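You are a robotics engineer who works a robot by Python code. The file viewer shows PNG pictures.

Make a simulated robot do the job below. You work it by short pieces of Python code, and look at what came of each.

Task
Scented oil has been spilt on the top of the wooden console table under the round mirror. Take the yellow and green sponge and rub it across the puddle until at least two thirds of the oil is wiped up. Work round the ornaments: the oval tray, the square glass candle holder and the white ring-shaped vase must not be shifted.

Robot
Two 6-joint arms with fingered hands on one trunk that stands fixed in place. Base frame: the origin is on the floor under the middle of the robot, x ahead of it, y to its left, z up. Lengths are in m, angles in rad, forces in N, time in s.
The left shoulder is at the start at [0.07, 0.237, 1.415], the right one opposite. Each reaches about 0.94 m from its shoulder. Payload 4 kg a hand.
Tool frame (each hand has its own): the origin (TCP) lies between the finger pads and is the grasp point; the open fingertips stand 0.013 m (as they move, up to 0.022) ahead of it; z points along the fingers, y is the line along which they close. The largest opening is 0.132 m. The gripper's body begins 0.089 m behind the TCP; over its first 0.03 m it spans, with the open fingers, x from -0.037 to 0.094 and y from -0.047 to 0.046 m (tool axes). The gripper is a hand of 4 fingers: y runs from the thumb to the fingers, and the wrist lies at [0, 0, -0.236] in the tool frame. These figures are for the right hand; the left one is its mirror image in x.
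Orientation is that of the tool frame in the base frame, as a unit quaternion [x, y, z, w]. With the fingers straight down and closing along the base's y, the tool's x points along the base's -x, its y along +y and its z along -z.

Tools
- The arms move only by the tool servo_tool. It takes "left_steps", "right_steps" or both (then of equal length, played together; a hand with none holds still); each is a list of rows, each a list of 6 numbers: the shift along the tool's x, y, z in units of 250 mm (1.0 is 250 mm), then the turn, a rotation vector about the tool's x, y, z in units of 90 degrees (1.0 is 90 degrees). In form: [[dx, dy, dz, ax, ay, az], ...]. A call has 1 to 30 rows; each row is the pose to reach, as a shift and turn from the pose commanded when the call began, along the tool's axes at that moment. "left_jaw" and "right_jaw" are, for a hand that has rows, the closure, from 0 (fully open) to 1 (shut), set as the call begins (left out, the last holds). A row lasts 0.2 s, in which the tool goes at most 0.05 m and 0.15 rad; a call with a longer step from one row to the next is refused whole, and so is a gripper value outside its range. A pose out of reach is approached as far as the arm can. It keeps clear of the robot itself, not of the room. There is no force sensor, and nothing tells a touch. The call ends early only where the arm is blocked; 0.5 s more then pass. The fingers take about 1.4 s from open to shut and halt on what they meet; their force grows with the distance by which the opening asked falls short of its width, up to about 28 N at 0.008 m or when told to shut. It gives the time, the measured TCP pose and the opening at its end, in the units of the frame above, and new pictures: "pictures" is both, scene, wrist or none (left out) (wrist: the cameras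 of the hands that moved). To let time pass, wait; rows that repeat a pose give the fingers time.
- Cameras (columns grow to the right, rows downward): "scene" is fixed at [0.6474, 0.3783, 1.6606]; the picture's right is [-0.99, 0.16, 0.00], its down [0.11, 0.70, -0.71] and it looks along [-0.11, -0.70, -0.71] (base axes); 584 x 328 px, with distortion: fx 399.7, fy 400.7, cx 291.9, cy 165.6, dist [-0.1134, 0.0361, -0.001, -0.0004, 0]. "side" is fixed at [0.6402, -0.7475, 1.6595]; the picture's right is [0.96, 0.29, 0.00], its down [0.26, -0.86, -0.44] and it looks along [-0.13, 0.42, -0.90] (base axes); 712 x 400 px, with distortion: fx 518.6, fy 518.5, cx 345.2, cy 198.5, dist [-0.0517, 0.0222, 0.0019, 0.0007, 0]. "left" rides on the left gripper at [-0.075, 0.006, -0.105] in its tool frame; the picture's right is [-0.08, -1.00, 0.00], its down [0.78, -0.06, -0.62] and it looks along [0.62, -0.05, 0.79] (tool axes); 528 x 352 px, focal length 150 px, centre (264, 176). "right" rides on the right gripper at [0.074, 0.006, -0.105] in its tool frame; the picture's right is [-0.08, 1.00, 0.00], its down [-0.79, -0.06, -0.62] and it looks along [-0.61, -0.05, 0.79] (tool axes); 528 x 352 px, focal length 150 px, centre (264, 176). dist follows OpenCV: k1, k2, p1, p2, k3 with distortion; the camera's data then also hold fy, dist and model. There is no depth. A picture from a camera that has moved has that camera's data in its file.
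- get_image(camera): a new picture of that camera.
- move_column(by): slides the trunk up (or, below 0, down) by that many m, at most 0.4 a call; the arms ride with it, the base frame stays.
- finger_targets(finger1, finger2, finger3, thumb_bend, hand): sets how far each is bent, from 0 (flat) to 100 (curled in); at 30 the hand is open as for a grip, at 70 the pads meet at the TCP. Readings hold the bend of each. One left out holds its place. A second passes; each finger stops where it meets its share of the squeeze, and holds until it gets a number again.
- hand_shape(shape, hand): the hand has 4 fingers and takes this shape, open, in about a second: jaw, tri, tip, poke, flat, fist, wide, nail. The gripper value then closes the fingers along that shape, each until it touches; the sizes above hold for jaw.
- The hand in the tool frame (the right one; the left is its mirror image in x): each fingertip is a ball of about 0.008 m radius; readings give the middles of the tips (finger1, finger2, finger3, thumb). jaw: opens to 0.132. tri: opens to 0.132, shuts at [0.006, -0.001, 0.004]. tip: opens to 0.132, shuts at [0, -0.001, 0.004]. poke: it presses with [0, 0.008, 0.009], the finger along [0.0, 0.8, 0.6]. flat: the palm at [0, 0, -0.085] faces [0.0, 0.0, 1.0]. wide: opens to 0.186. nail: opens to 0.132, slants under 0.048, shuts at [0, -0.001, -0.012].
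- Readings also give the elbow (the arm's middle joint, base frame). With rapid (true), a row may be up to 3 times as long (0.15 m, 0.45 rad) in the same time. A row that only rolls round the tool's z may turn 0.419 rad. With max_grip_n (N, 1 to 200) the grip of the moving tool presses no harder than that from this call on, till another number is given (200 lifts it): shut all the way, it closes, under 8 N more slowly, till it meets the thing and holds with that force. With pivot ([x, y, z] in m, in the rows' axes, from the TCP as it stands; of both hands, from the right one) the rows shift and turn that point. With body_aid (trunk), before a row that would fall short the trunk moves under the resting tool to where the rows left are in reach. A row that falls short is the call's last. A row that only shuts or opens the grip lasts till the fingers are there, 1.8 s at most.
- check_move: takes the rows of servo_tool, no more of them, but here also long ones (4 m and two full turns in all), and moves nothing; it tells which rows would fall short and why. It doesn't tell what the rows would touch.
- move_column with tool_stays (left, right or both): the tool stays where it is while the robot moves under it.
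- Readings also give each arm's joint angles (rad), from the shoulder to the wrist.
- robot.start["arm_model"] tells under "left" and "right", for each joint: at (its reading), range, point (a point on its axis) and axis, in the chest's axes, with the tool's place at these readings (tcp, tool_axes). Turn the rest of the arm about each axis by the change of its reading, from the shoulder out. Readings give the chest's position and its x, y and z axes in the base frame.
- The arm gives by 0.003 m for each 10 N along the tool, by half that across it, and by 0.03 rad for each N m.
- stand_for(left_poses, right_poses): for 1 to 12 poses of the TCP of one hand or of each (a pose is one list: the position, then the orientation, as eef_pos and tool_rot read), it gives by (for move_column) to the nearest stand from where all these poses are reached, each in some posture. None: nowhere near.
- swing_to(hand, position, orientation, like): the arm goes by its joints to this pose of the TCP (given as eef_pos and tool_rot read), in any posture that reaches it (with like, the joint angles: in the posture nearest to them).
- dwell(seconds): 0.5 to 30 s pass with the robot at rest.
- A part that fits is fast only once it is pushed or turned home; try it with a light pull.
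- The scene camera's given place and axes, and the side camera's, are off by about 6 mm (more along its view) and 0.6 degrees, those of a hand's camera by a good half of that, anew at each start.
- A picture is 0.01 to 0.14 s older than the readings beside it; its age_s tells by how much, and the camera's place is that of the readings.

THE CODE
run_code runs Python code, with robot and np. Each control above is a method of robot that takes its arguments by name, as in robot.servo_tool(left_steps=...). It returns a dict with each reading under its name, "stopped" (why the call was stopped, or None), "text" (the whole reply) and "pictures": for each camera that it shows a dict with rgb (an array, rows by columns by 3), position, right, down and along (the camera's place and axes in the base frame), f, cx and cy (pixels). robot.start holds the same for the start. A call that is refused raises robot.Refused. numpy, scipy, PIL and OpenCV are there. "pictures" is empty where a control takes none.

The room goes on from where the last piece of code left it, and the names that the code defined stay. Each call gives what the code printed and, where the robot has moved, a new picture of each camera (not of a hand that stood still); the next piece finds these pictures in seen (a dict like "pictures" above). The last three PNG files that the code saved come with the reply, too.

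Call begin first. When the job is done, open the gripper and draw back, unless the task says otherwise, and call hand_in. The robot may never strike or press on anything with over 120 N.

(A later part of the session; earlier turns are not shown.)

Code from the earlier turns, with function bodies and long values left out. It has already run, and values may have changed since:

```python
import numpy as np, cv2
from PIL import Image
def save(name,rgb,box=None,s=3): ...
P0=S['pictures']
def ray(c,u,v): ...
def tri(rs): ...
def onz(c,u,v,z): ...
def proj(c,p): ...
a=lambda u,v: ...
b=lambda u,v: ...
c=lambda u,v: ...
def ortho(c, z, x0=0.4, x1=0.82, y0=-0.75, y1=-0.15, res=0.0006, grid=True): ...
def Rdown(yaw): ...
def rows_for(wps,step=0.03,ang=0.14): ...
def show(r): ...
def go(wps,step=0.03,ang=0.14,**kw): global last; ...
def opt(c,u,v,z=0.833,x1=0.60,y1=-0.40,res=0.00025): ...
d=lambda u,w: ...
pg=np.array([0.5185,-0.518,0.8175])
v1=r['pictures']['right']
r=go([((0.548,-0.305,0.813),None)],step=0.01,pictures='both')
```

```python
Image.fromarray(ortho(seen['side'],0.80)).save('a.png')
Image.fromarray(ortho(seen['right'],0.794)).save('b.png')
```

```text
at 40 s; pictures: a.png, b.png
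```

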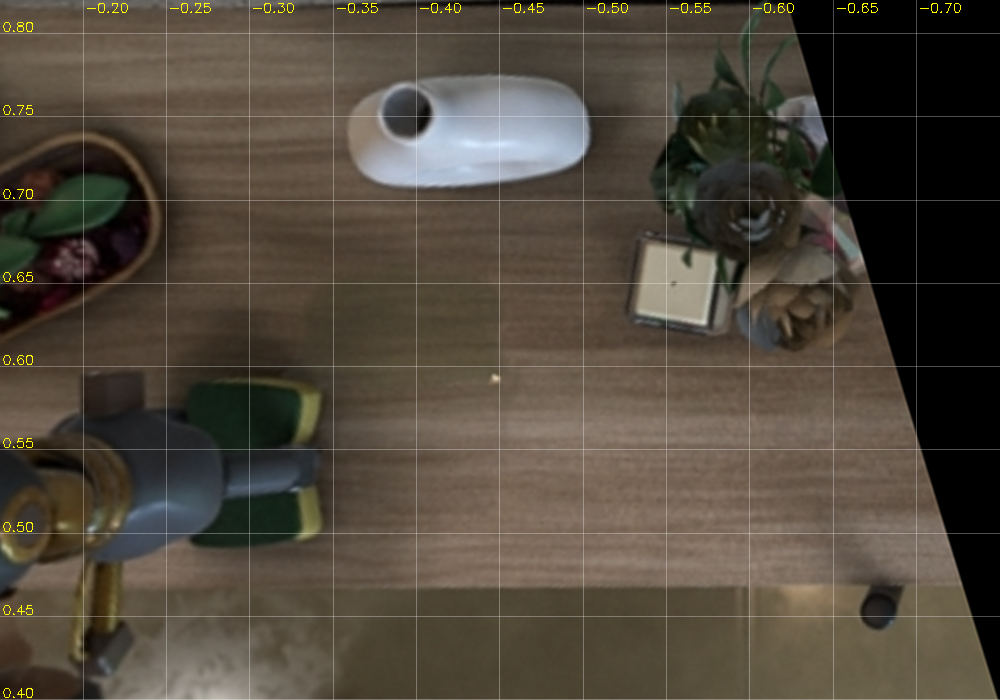

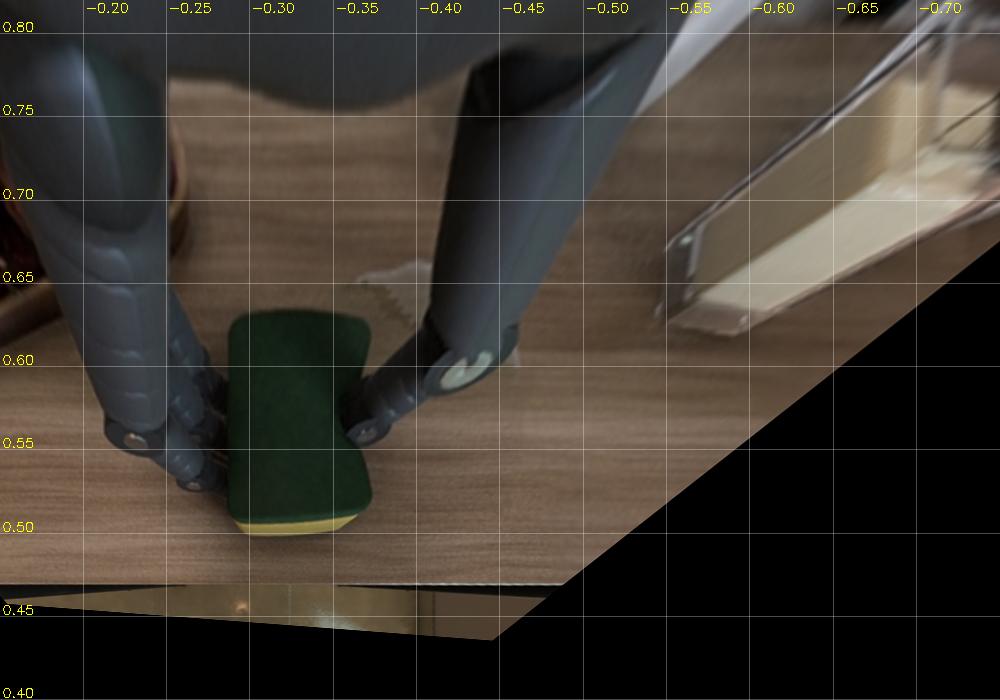

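```python
r=go([((0.575,-0.308,0.813),None),((0.621,-0.32,0.813),None),((0.621,-0.445,0.813),None)],step=0.01,pictures='both')
print(r['right_fingertips'],r['right_bend'])
save('a.png',r['pictures']['scene']['rgb'],(200,110,320,230),7)
save('b.png',r['pictures']['right']['rgb'],(100,50,460,280),3)
```

```text
t 44.5 pos [0.6197, -0.4444, 0.8134] err mm [-1.3  0.6  0.4] rot err deg [ 0.34 -0.11  0.11] gap 0.04 stop None
[[0.0231, 0.0246, 0.0055], [0.0, 0.0244, 0.0067], [-0.0237, 0.0255, 0.0058], [0.0, -0.0363, 0.0034]] [60.0, 60.0, 60.0, 55.0]
at 44 s; pictures: scene, right, side, a.png, b.png
```

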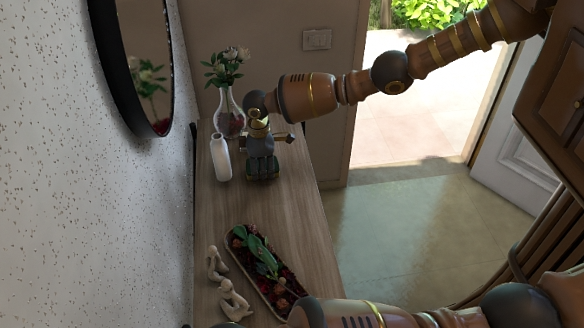

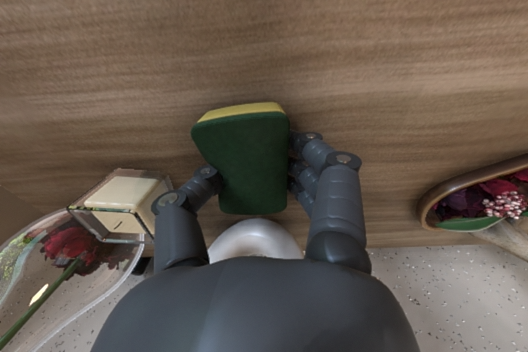

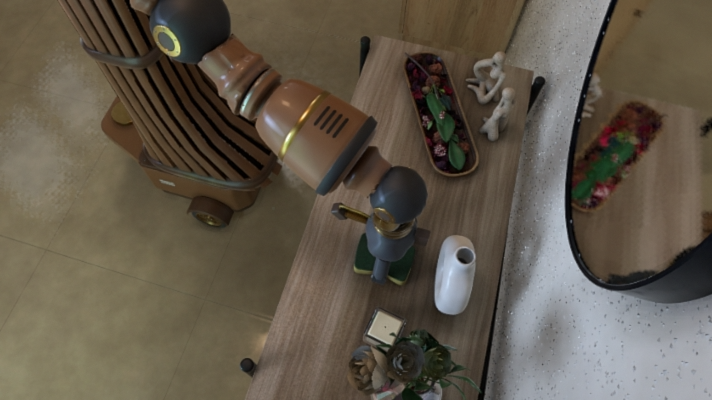

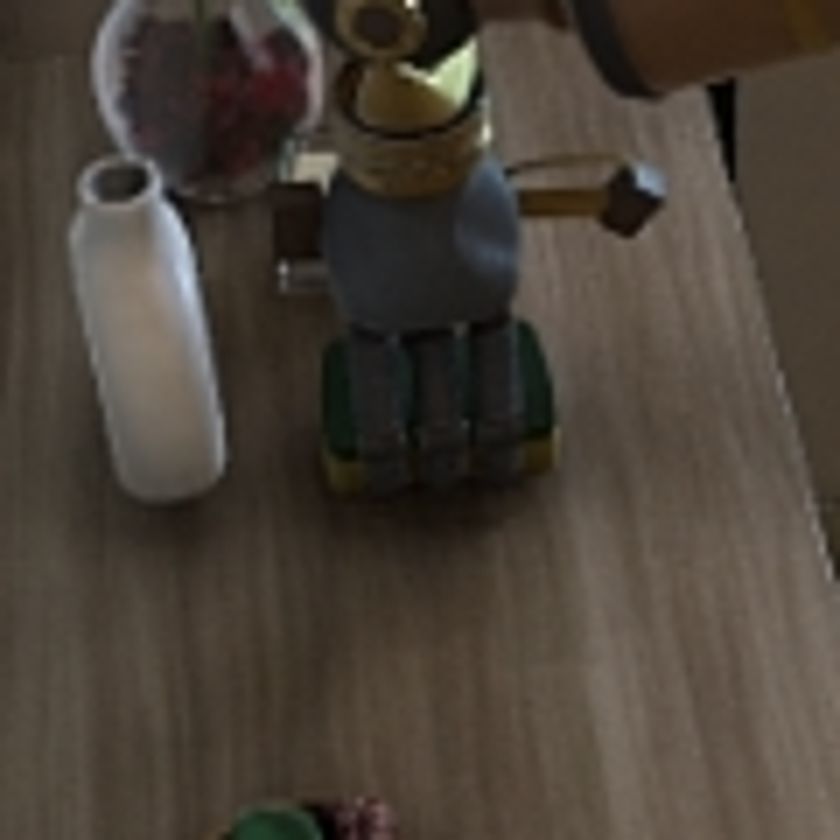

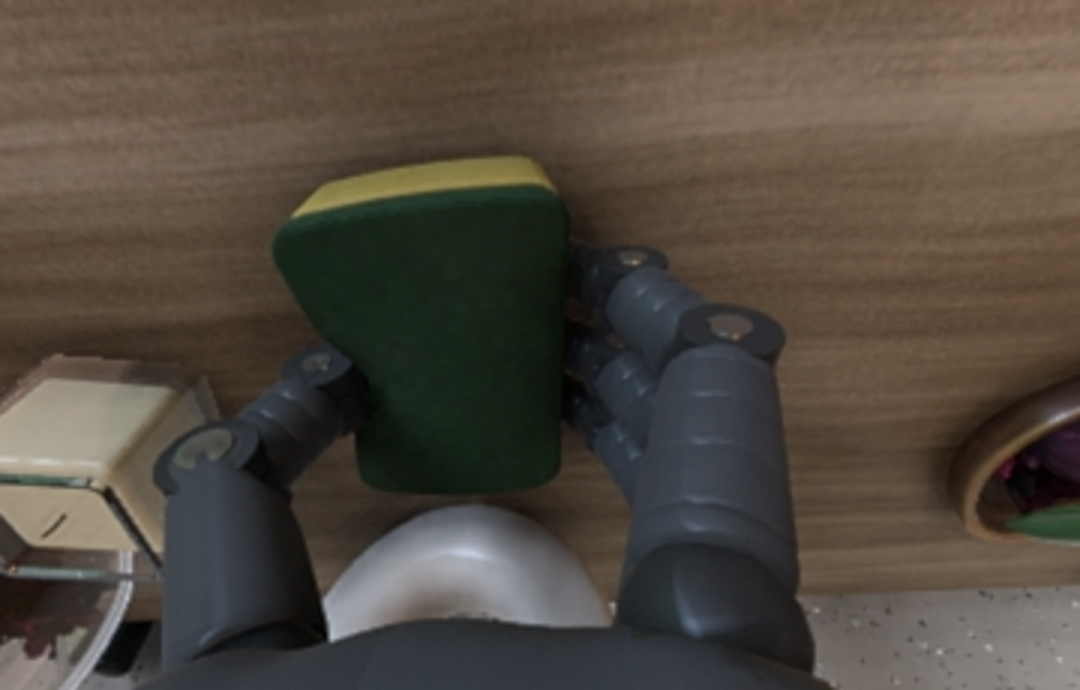

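```python
z=0.813
r=go([((0.618,-0.325,z),None),((0.585,-0.315,z),None),((0.585,-0.455,z),None)],step=0.012)
r=go([((0.545,-0.455,z),None),((0.545,-0.32,z),None),((0.545,-0.47,z),None)],step=0.013)
r=go([((0.545,-0.47,0.86),None)],step=0.012)
r=go([((0.505,-0.511,0.87),Rdown(-107.6))],ang=0.12)
Image.fromarray(ortho(robot.get_image(camera='side')['pictures']['side'],0.80)).save('a.png')
Image.fromarray(ortho(robot.get_image(camera='scene')['pictures']['scene'],0.80)).save('b.png')
save('c.png',robot.get_image(camera='right')['pictures']['right']['rgb'],(130,0,460,260),3)
```

```text
t 50.0 pos [0.5848, -0.4558, 0.816] err mm [-0.2 -0.8  3. ] rot err deg [0.34 0.   0.11] gap 0.04 stop None
t 55.8 pos [0.543, -0.4697, 0.8157] err mm [-2.   0.3  2.7] rot err deg [ 0.34 -0.11  0.11] gap 0.0401 stop None
t 57.0 pos [0.5443, -0.4716, 0.861] err mm [-0.7 -1.6  1. ] rot err deg [0.11 0.   0.11] gap 0.04 stop None
t 60.6 pos [0.506, -0.5113, 0.8712] err mm [ 1.  -0.3  1.2] rot err deg [ 0.16 -0.02  0.19] gap 0.04 stop None
at 61 s; pictures: scene, right, side, a.png, b.png, c.png
```

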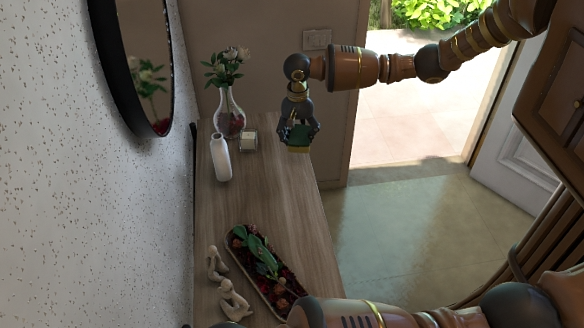

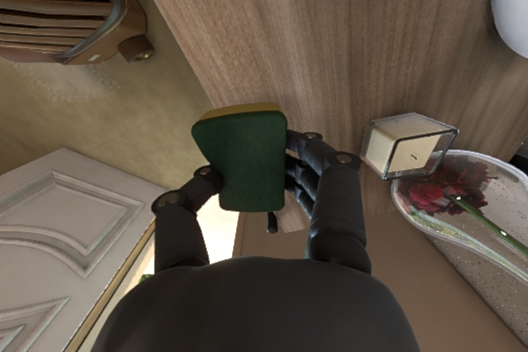

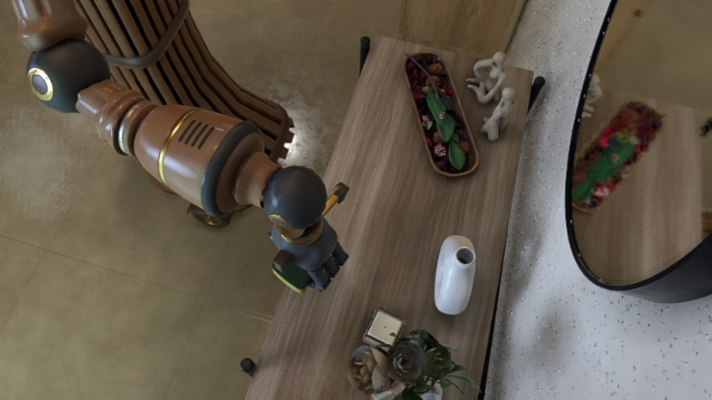

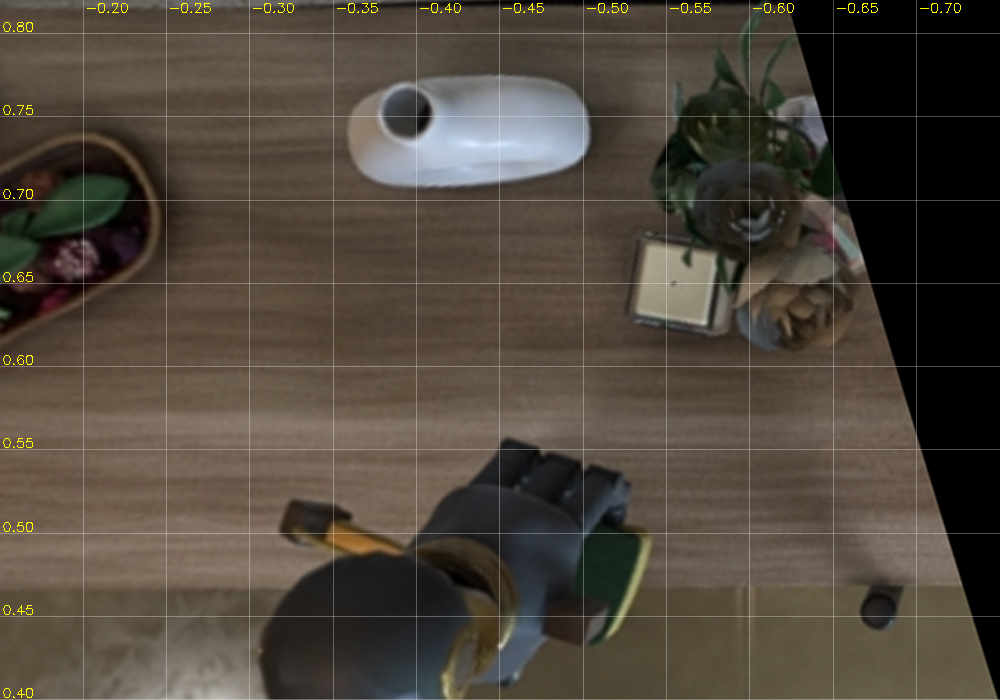

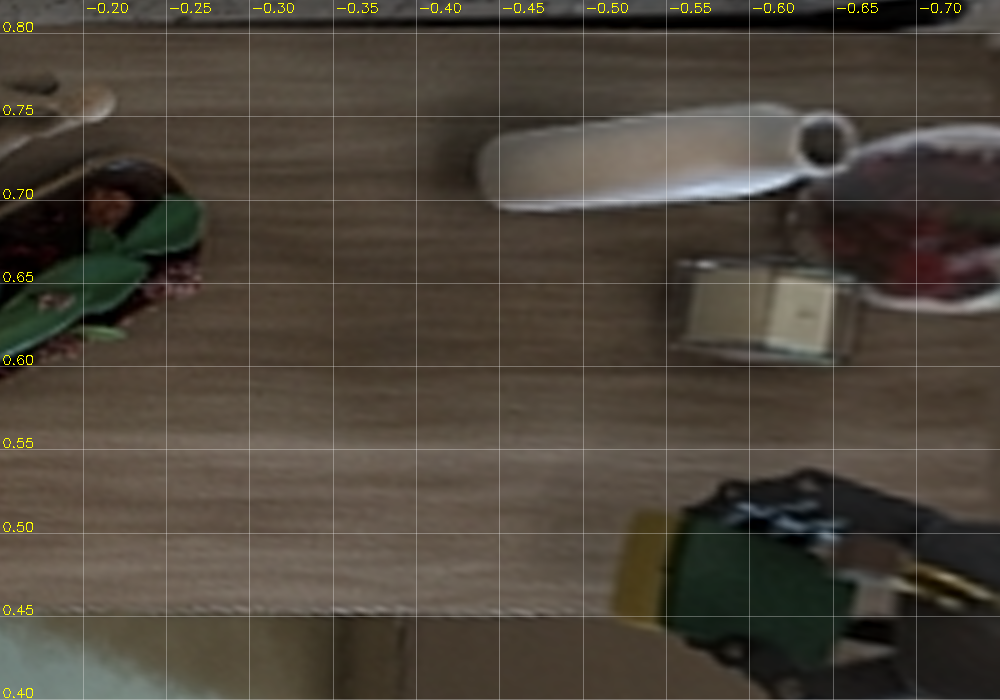

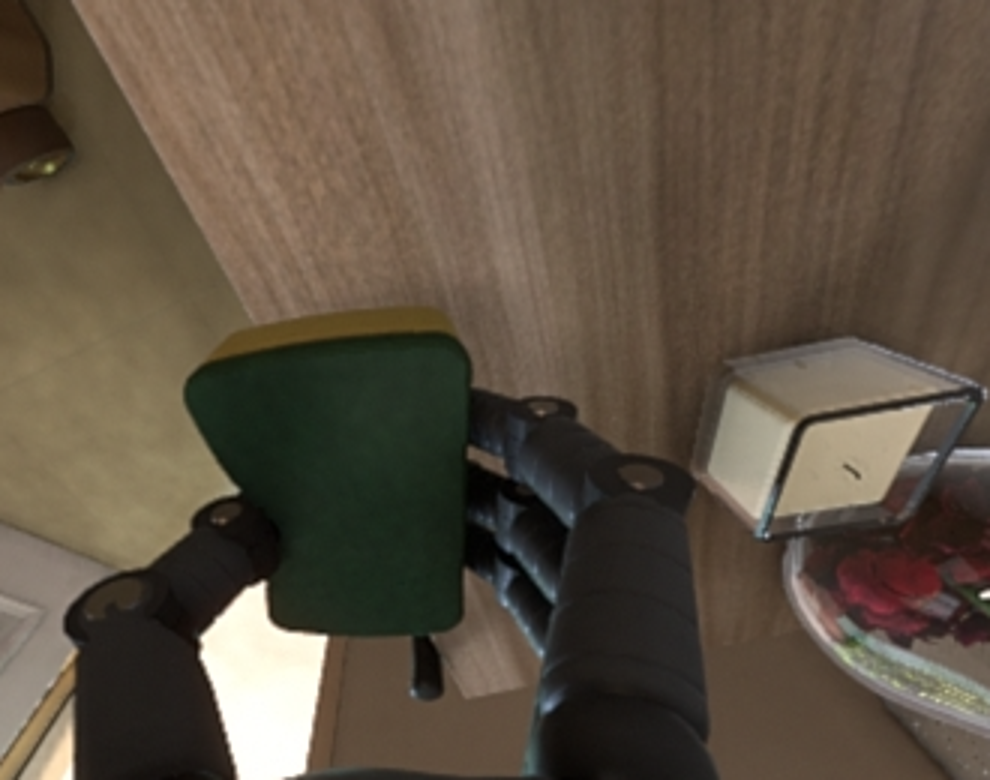

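```python
pd=np.array([0.516,-0.515,0.8165])
r=go([(pd+[0,0,0.03],None),(pd,None),(pd,None)],step=0.008)
r=go([(pd,None)]*5,right_jaw=0.5)
r=go([(pd,None)]*5,right_jaw=0.28)
assert r['right_finger_gap']>0.085
r=go([(pd+[0,0,0.04],None)],step=0.01)
r=go([(pd+[0,0,0.10],None)],step=0.02,pictures='wrist')
Image.fromarray(ortho(r['pictures']['right'],0.824,0.42,0.60,-0.62,-0.40,0.00025)).save('a.png')
```

```text
t 62.5 pos [0.5159, -0.515, 0.8174] err mm [-0.1  0.   0.9] rot err deg [0.09 0.07 0.19] gap 0.04 stop None
t 64.6 pos [0.5157, -0.5151, 0.8169] err mm [-0.3 -0.1  0.4] rot err deg [ 0.16 -0.02  0.19] gap 0.0654 stop None
t 66.4 pos [0.5157, -0.5152, 0.8169] err mm [-0.3 -0.2  0.4] rot err deg [0.09 0.07 0.19] gap 0.093 stop None
t 67.6 pos [0.5163, -0.5149, 0.856] err mm [ 0.3  0.1 -0.5] rot err deg [ 0.07 -0.09  0.19] gap 0.093 stop None
t 68.8 pos [0.5136, -0.5145, 0.9184] err mm [-2.4  0.5  1.9] rot err deg [0.09 0.07 0.19] gap 0.093 stop None
at 69 s; pictures: scene, right, side, a.png
```

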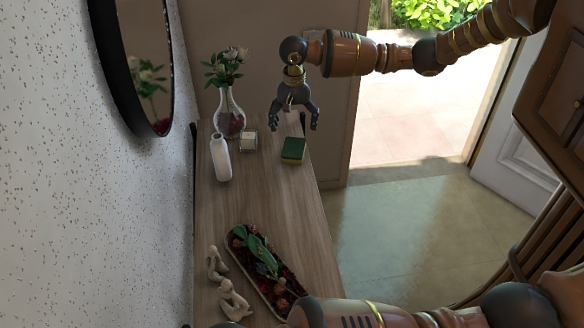

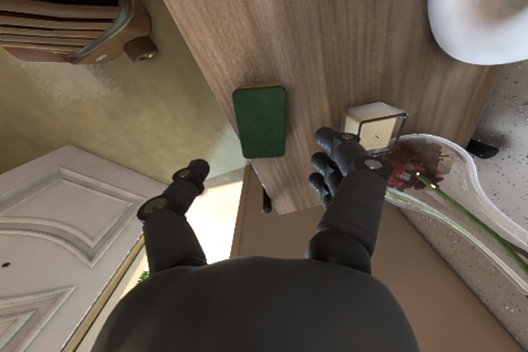

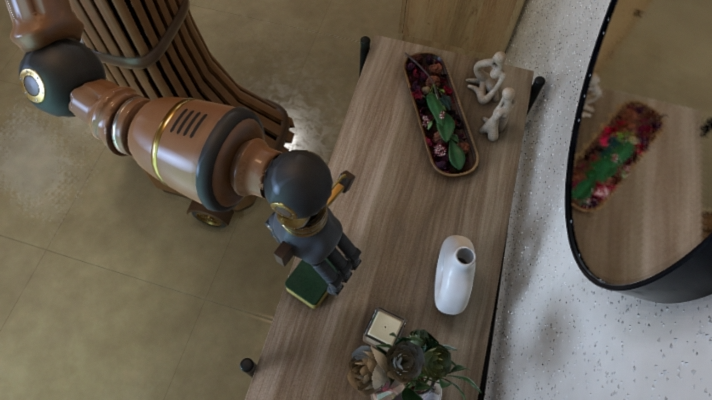

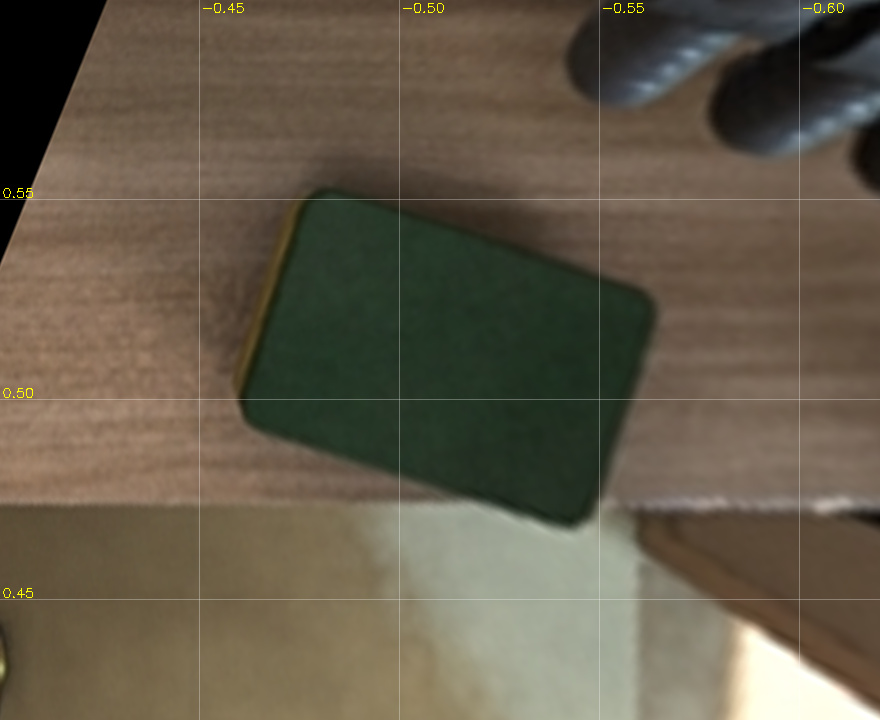

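```python
r=go([((0.47,-0.51,1.0),None)],right_jaw=0.0)
r=go([((0.40,-0.533,1.009),Rdown(0))])
robot.dwell(seconds=2)
N={k:robot.get_image(camera=k)['pictures'][k] for k in ['side','scene','right']}
Image.fromarray(np.hstack([P0['side']['rgb'][30:400,260:560],N['side']['rgb'][30:400,260:560]])).resize((1500,925),Image.BICUBIC).save('a.png')
def hue(c):
    o=ortho(c,0.80,0.47,0.70,-0.52,-0.27,0.0005,grid=False).astype(float);o=cv2.GaussianBlur(o,(0,0),4)
    return (o[...,1]-o[...,2]-(o[...,0]-o[...,1]))/o.mean(2)
ims=[]
for k in ['side','scene']:
    h0,h1=hue(P0[k]),hue(N[k]);base=np.median(h1);ims.append(np.hstack([h0-base,h1-base]))
    m=(h0-h1)>0.06
    print(k,'puddle cm2',m.sum()*0.0025,'oil-tinted share before',((h0-base)[m]>0.06).mean(),'after',((h1-base)[m]>0.06).mean())
Image.fromarray(np.clip(np.vstack(ims)*900+60,0,255).astype(np.uint8)).save('b.png')
g=lambda im,b:cv2.cvtColor(im[b[1]:b[3],b[0]:b[2]],cv2.COLOR_RGB2GRAY).astype(np.float32)
for n,bx in [('tray',(398,45,485,185)),('candle',(358,303,410,345)),('ring vase',(428,228,482,320)),('figures',(462,45,520,145)),('flowers',(345,330,480,400))]:
    print(n,'shift px',np.round(cv2.phaseCorrelate(g(P0['side']['rgb'],bx),g(N['side']['rgb'],bx))[0],2))
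```

```text
t 70.0 pos [0.4665, -0.5101, 1.0014] err mm [-3.5 -0.1  1.4] rot err deg [-0.05 -0.32  0.19] gap 0.1316 stop None
t 73.3 pos [0.399, -0.5329, 1.0099] err mm [-1.   0.1  0.9] rot err deg [ 0.11 -0.11  0.11] gap 0.1316 stop None
side puddle cm2 185.915 oil-tinted share before 0.9910577414409811 after 0.12481510367641126
scene puddle cm2 166.9 oil-tinted share before 0.9764379868184542 after 0.06213301378070701
tray shift px [ 0.01 -0.02]
candle shift px [-0.04  0.53]
ring vase shift px [ 0.07 -0.01]
figures shift px [ 0.01 -0.02]
flowers shift px [0.47 0.02]
at 75 s; pictures: scene, right, side, a.png, b.png
```

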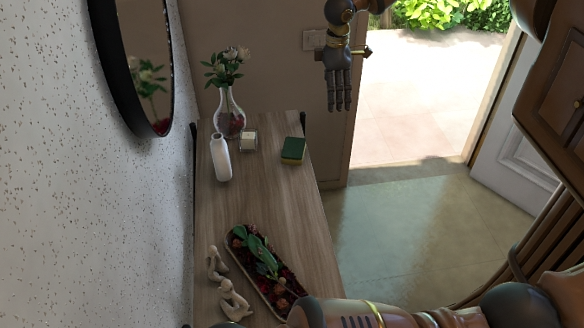

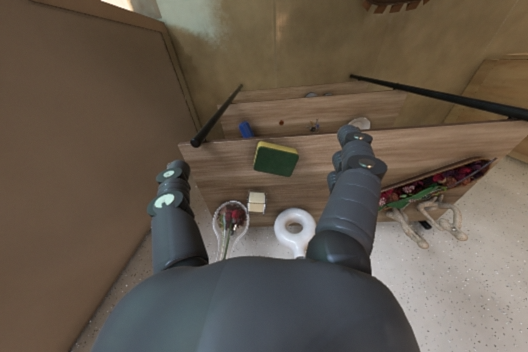

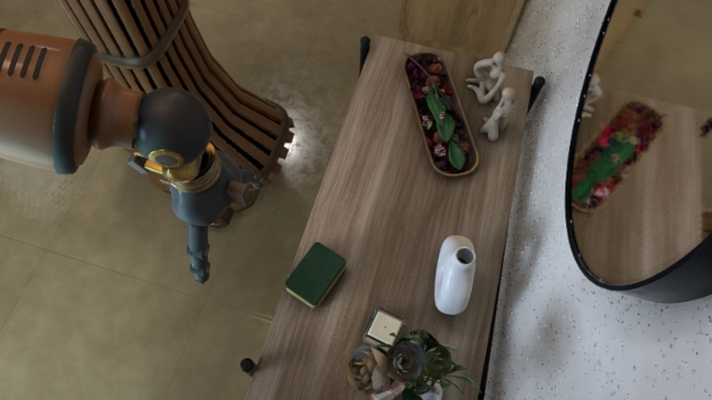

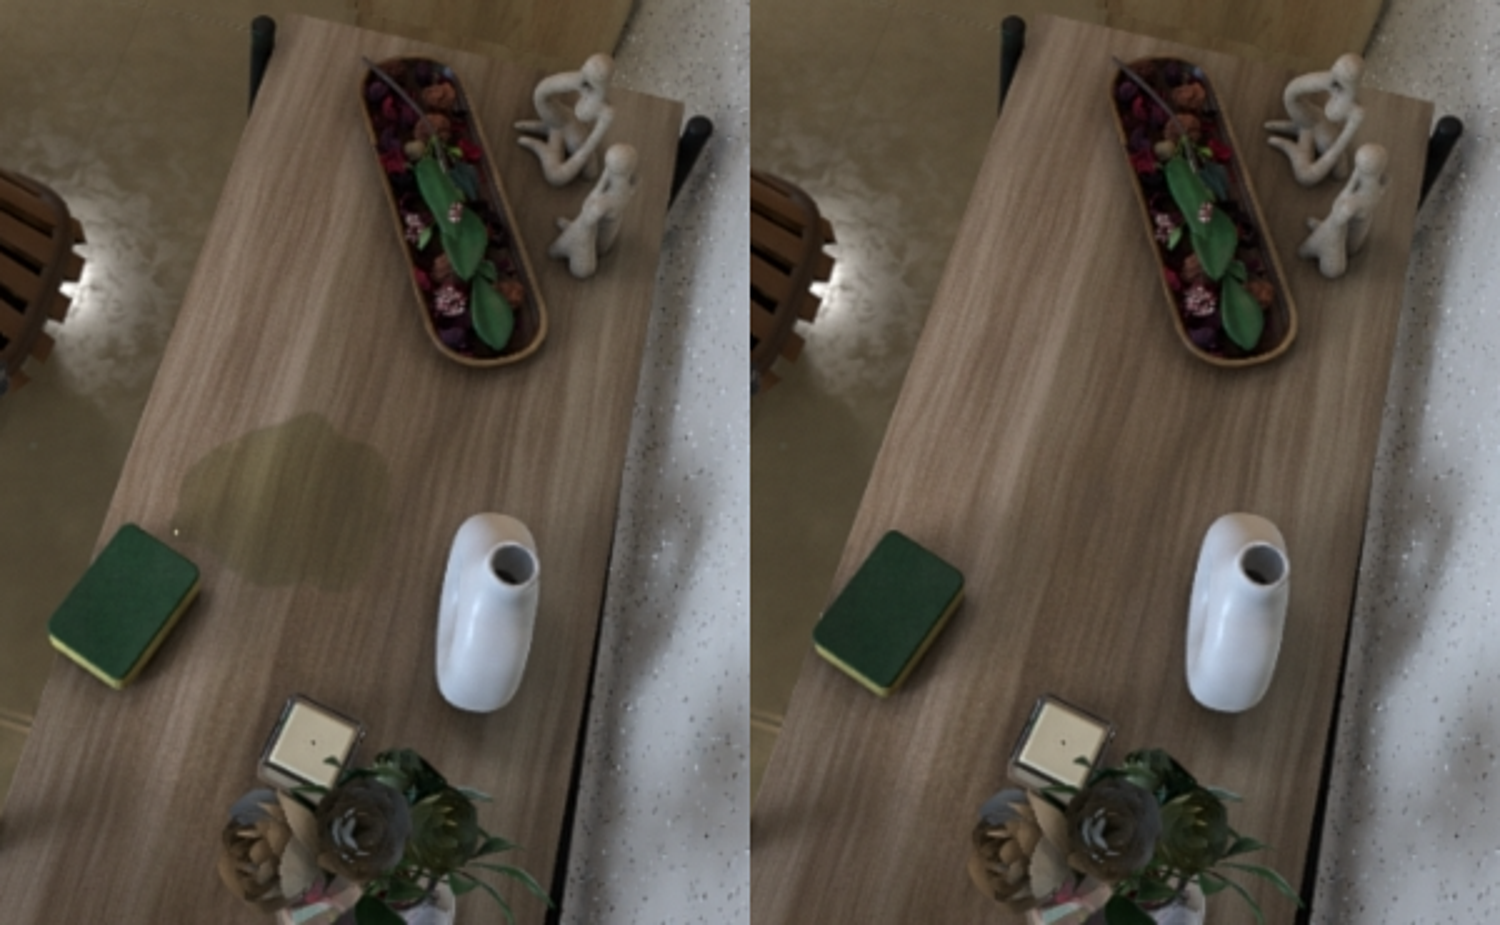

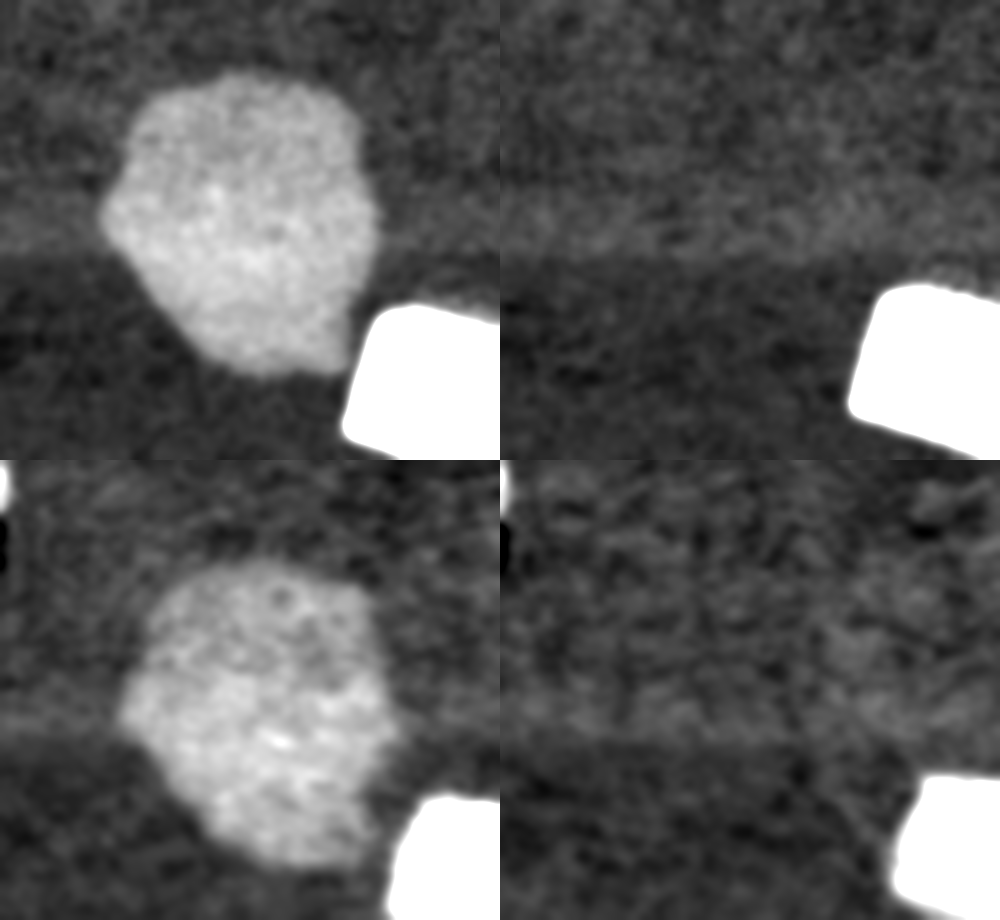

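Request:
hand_in()

```text
Handed in.
```

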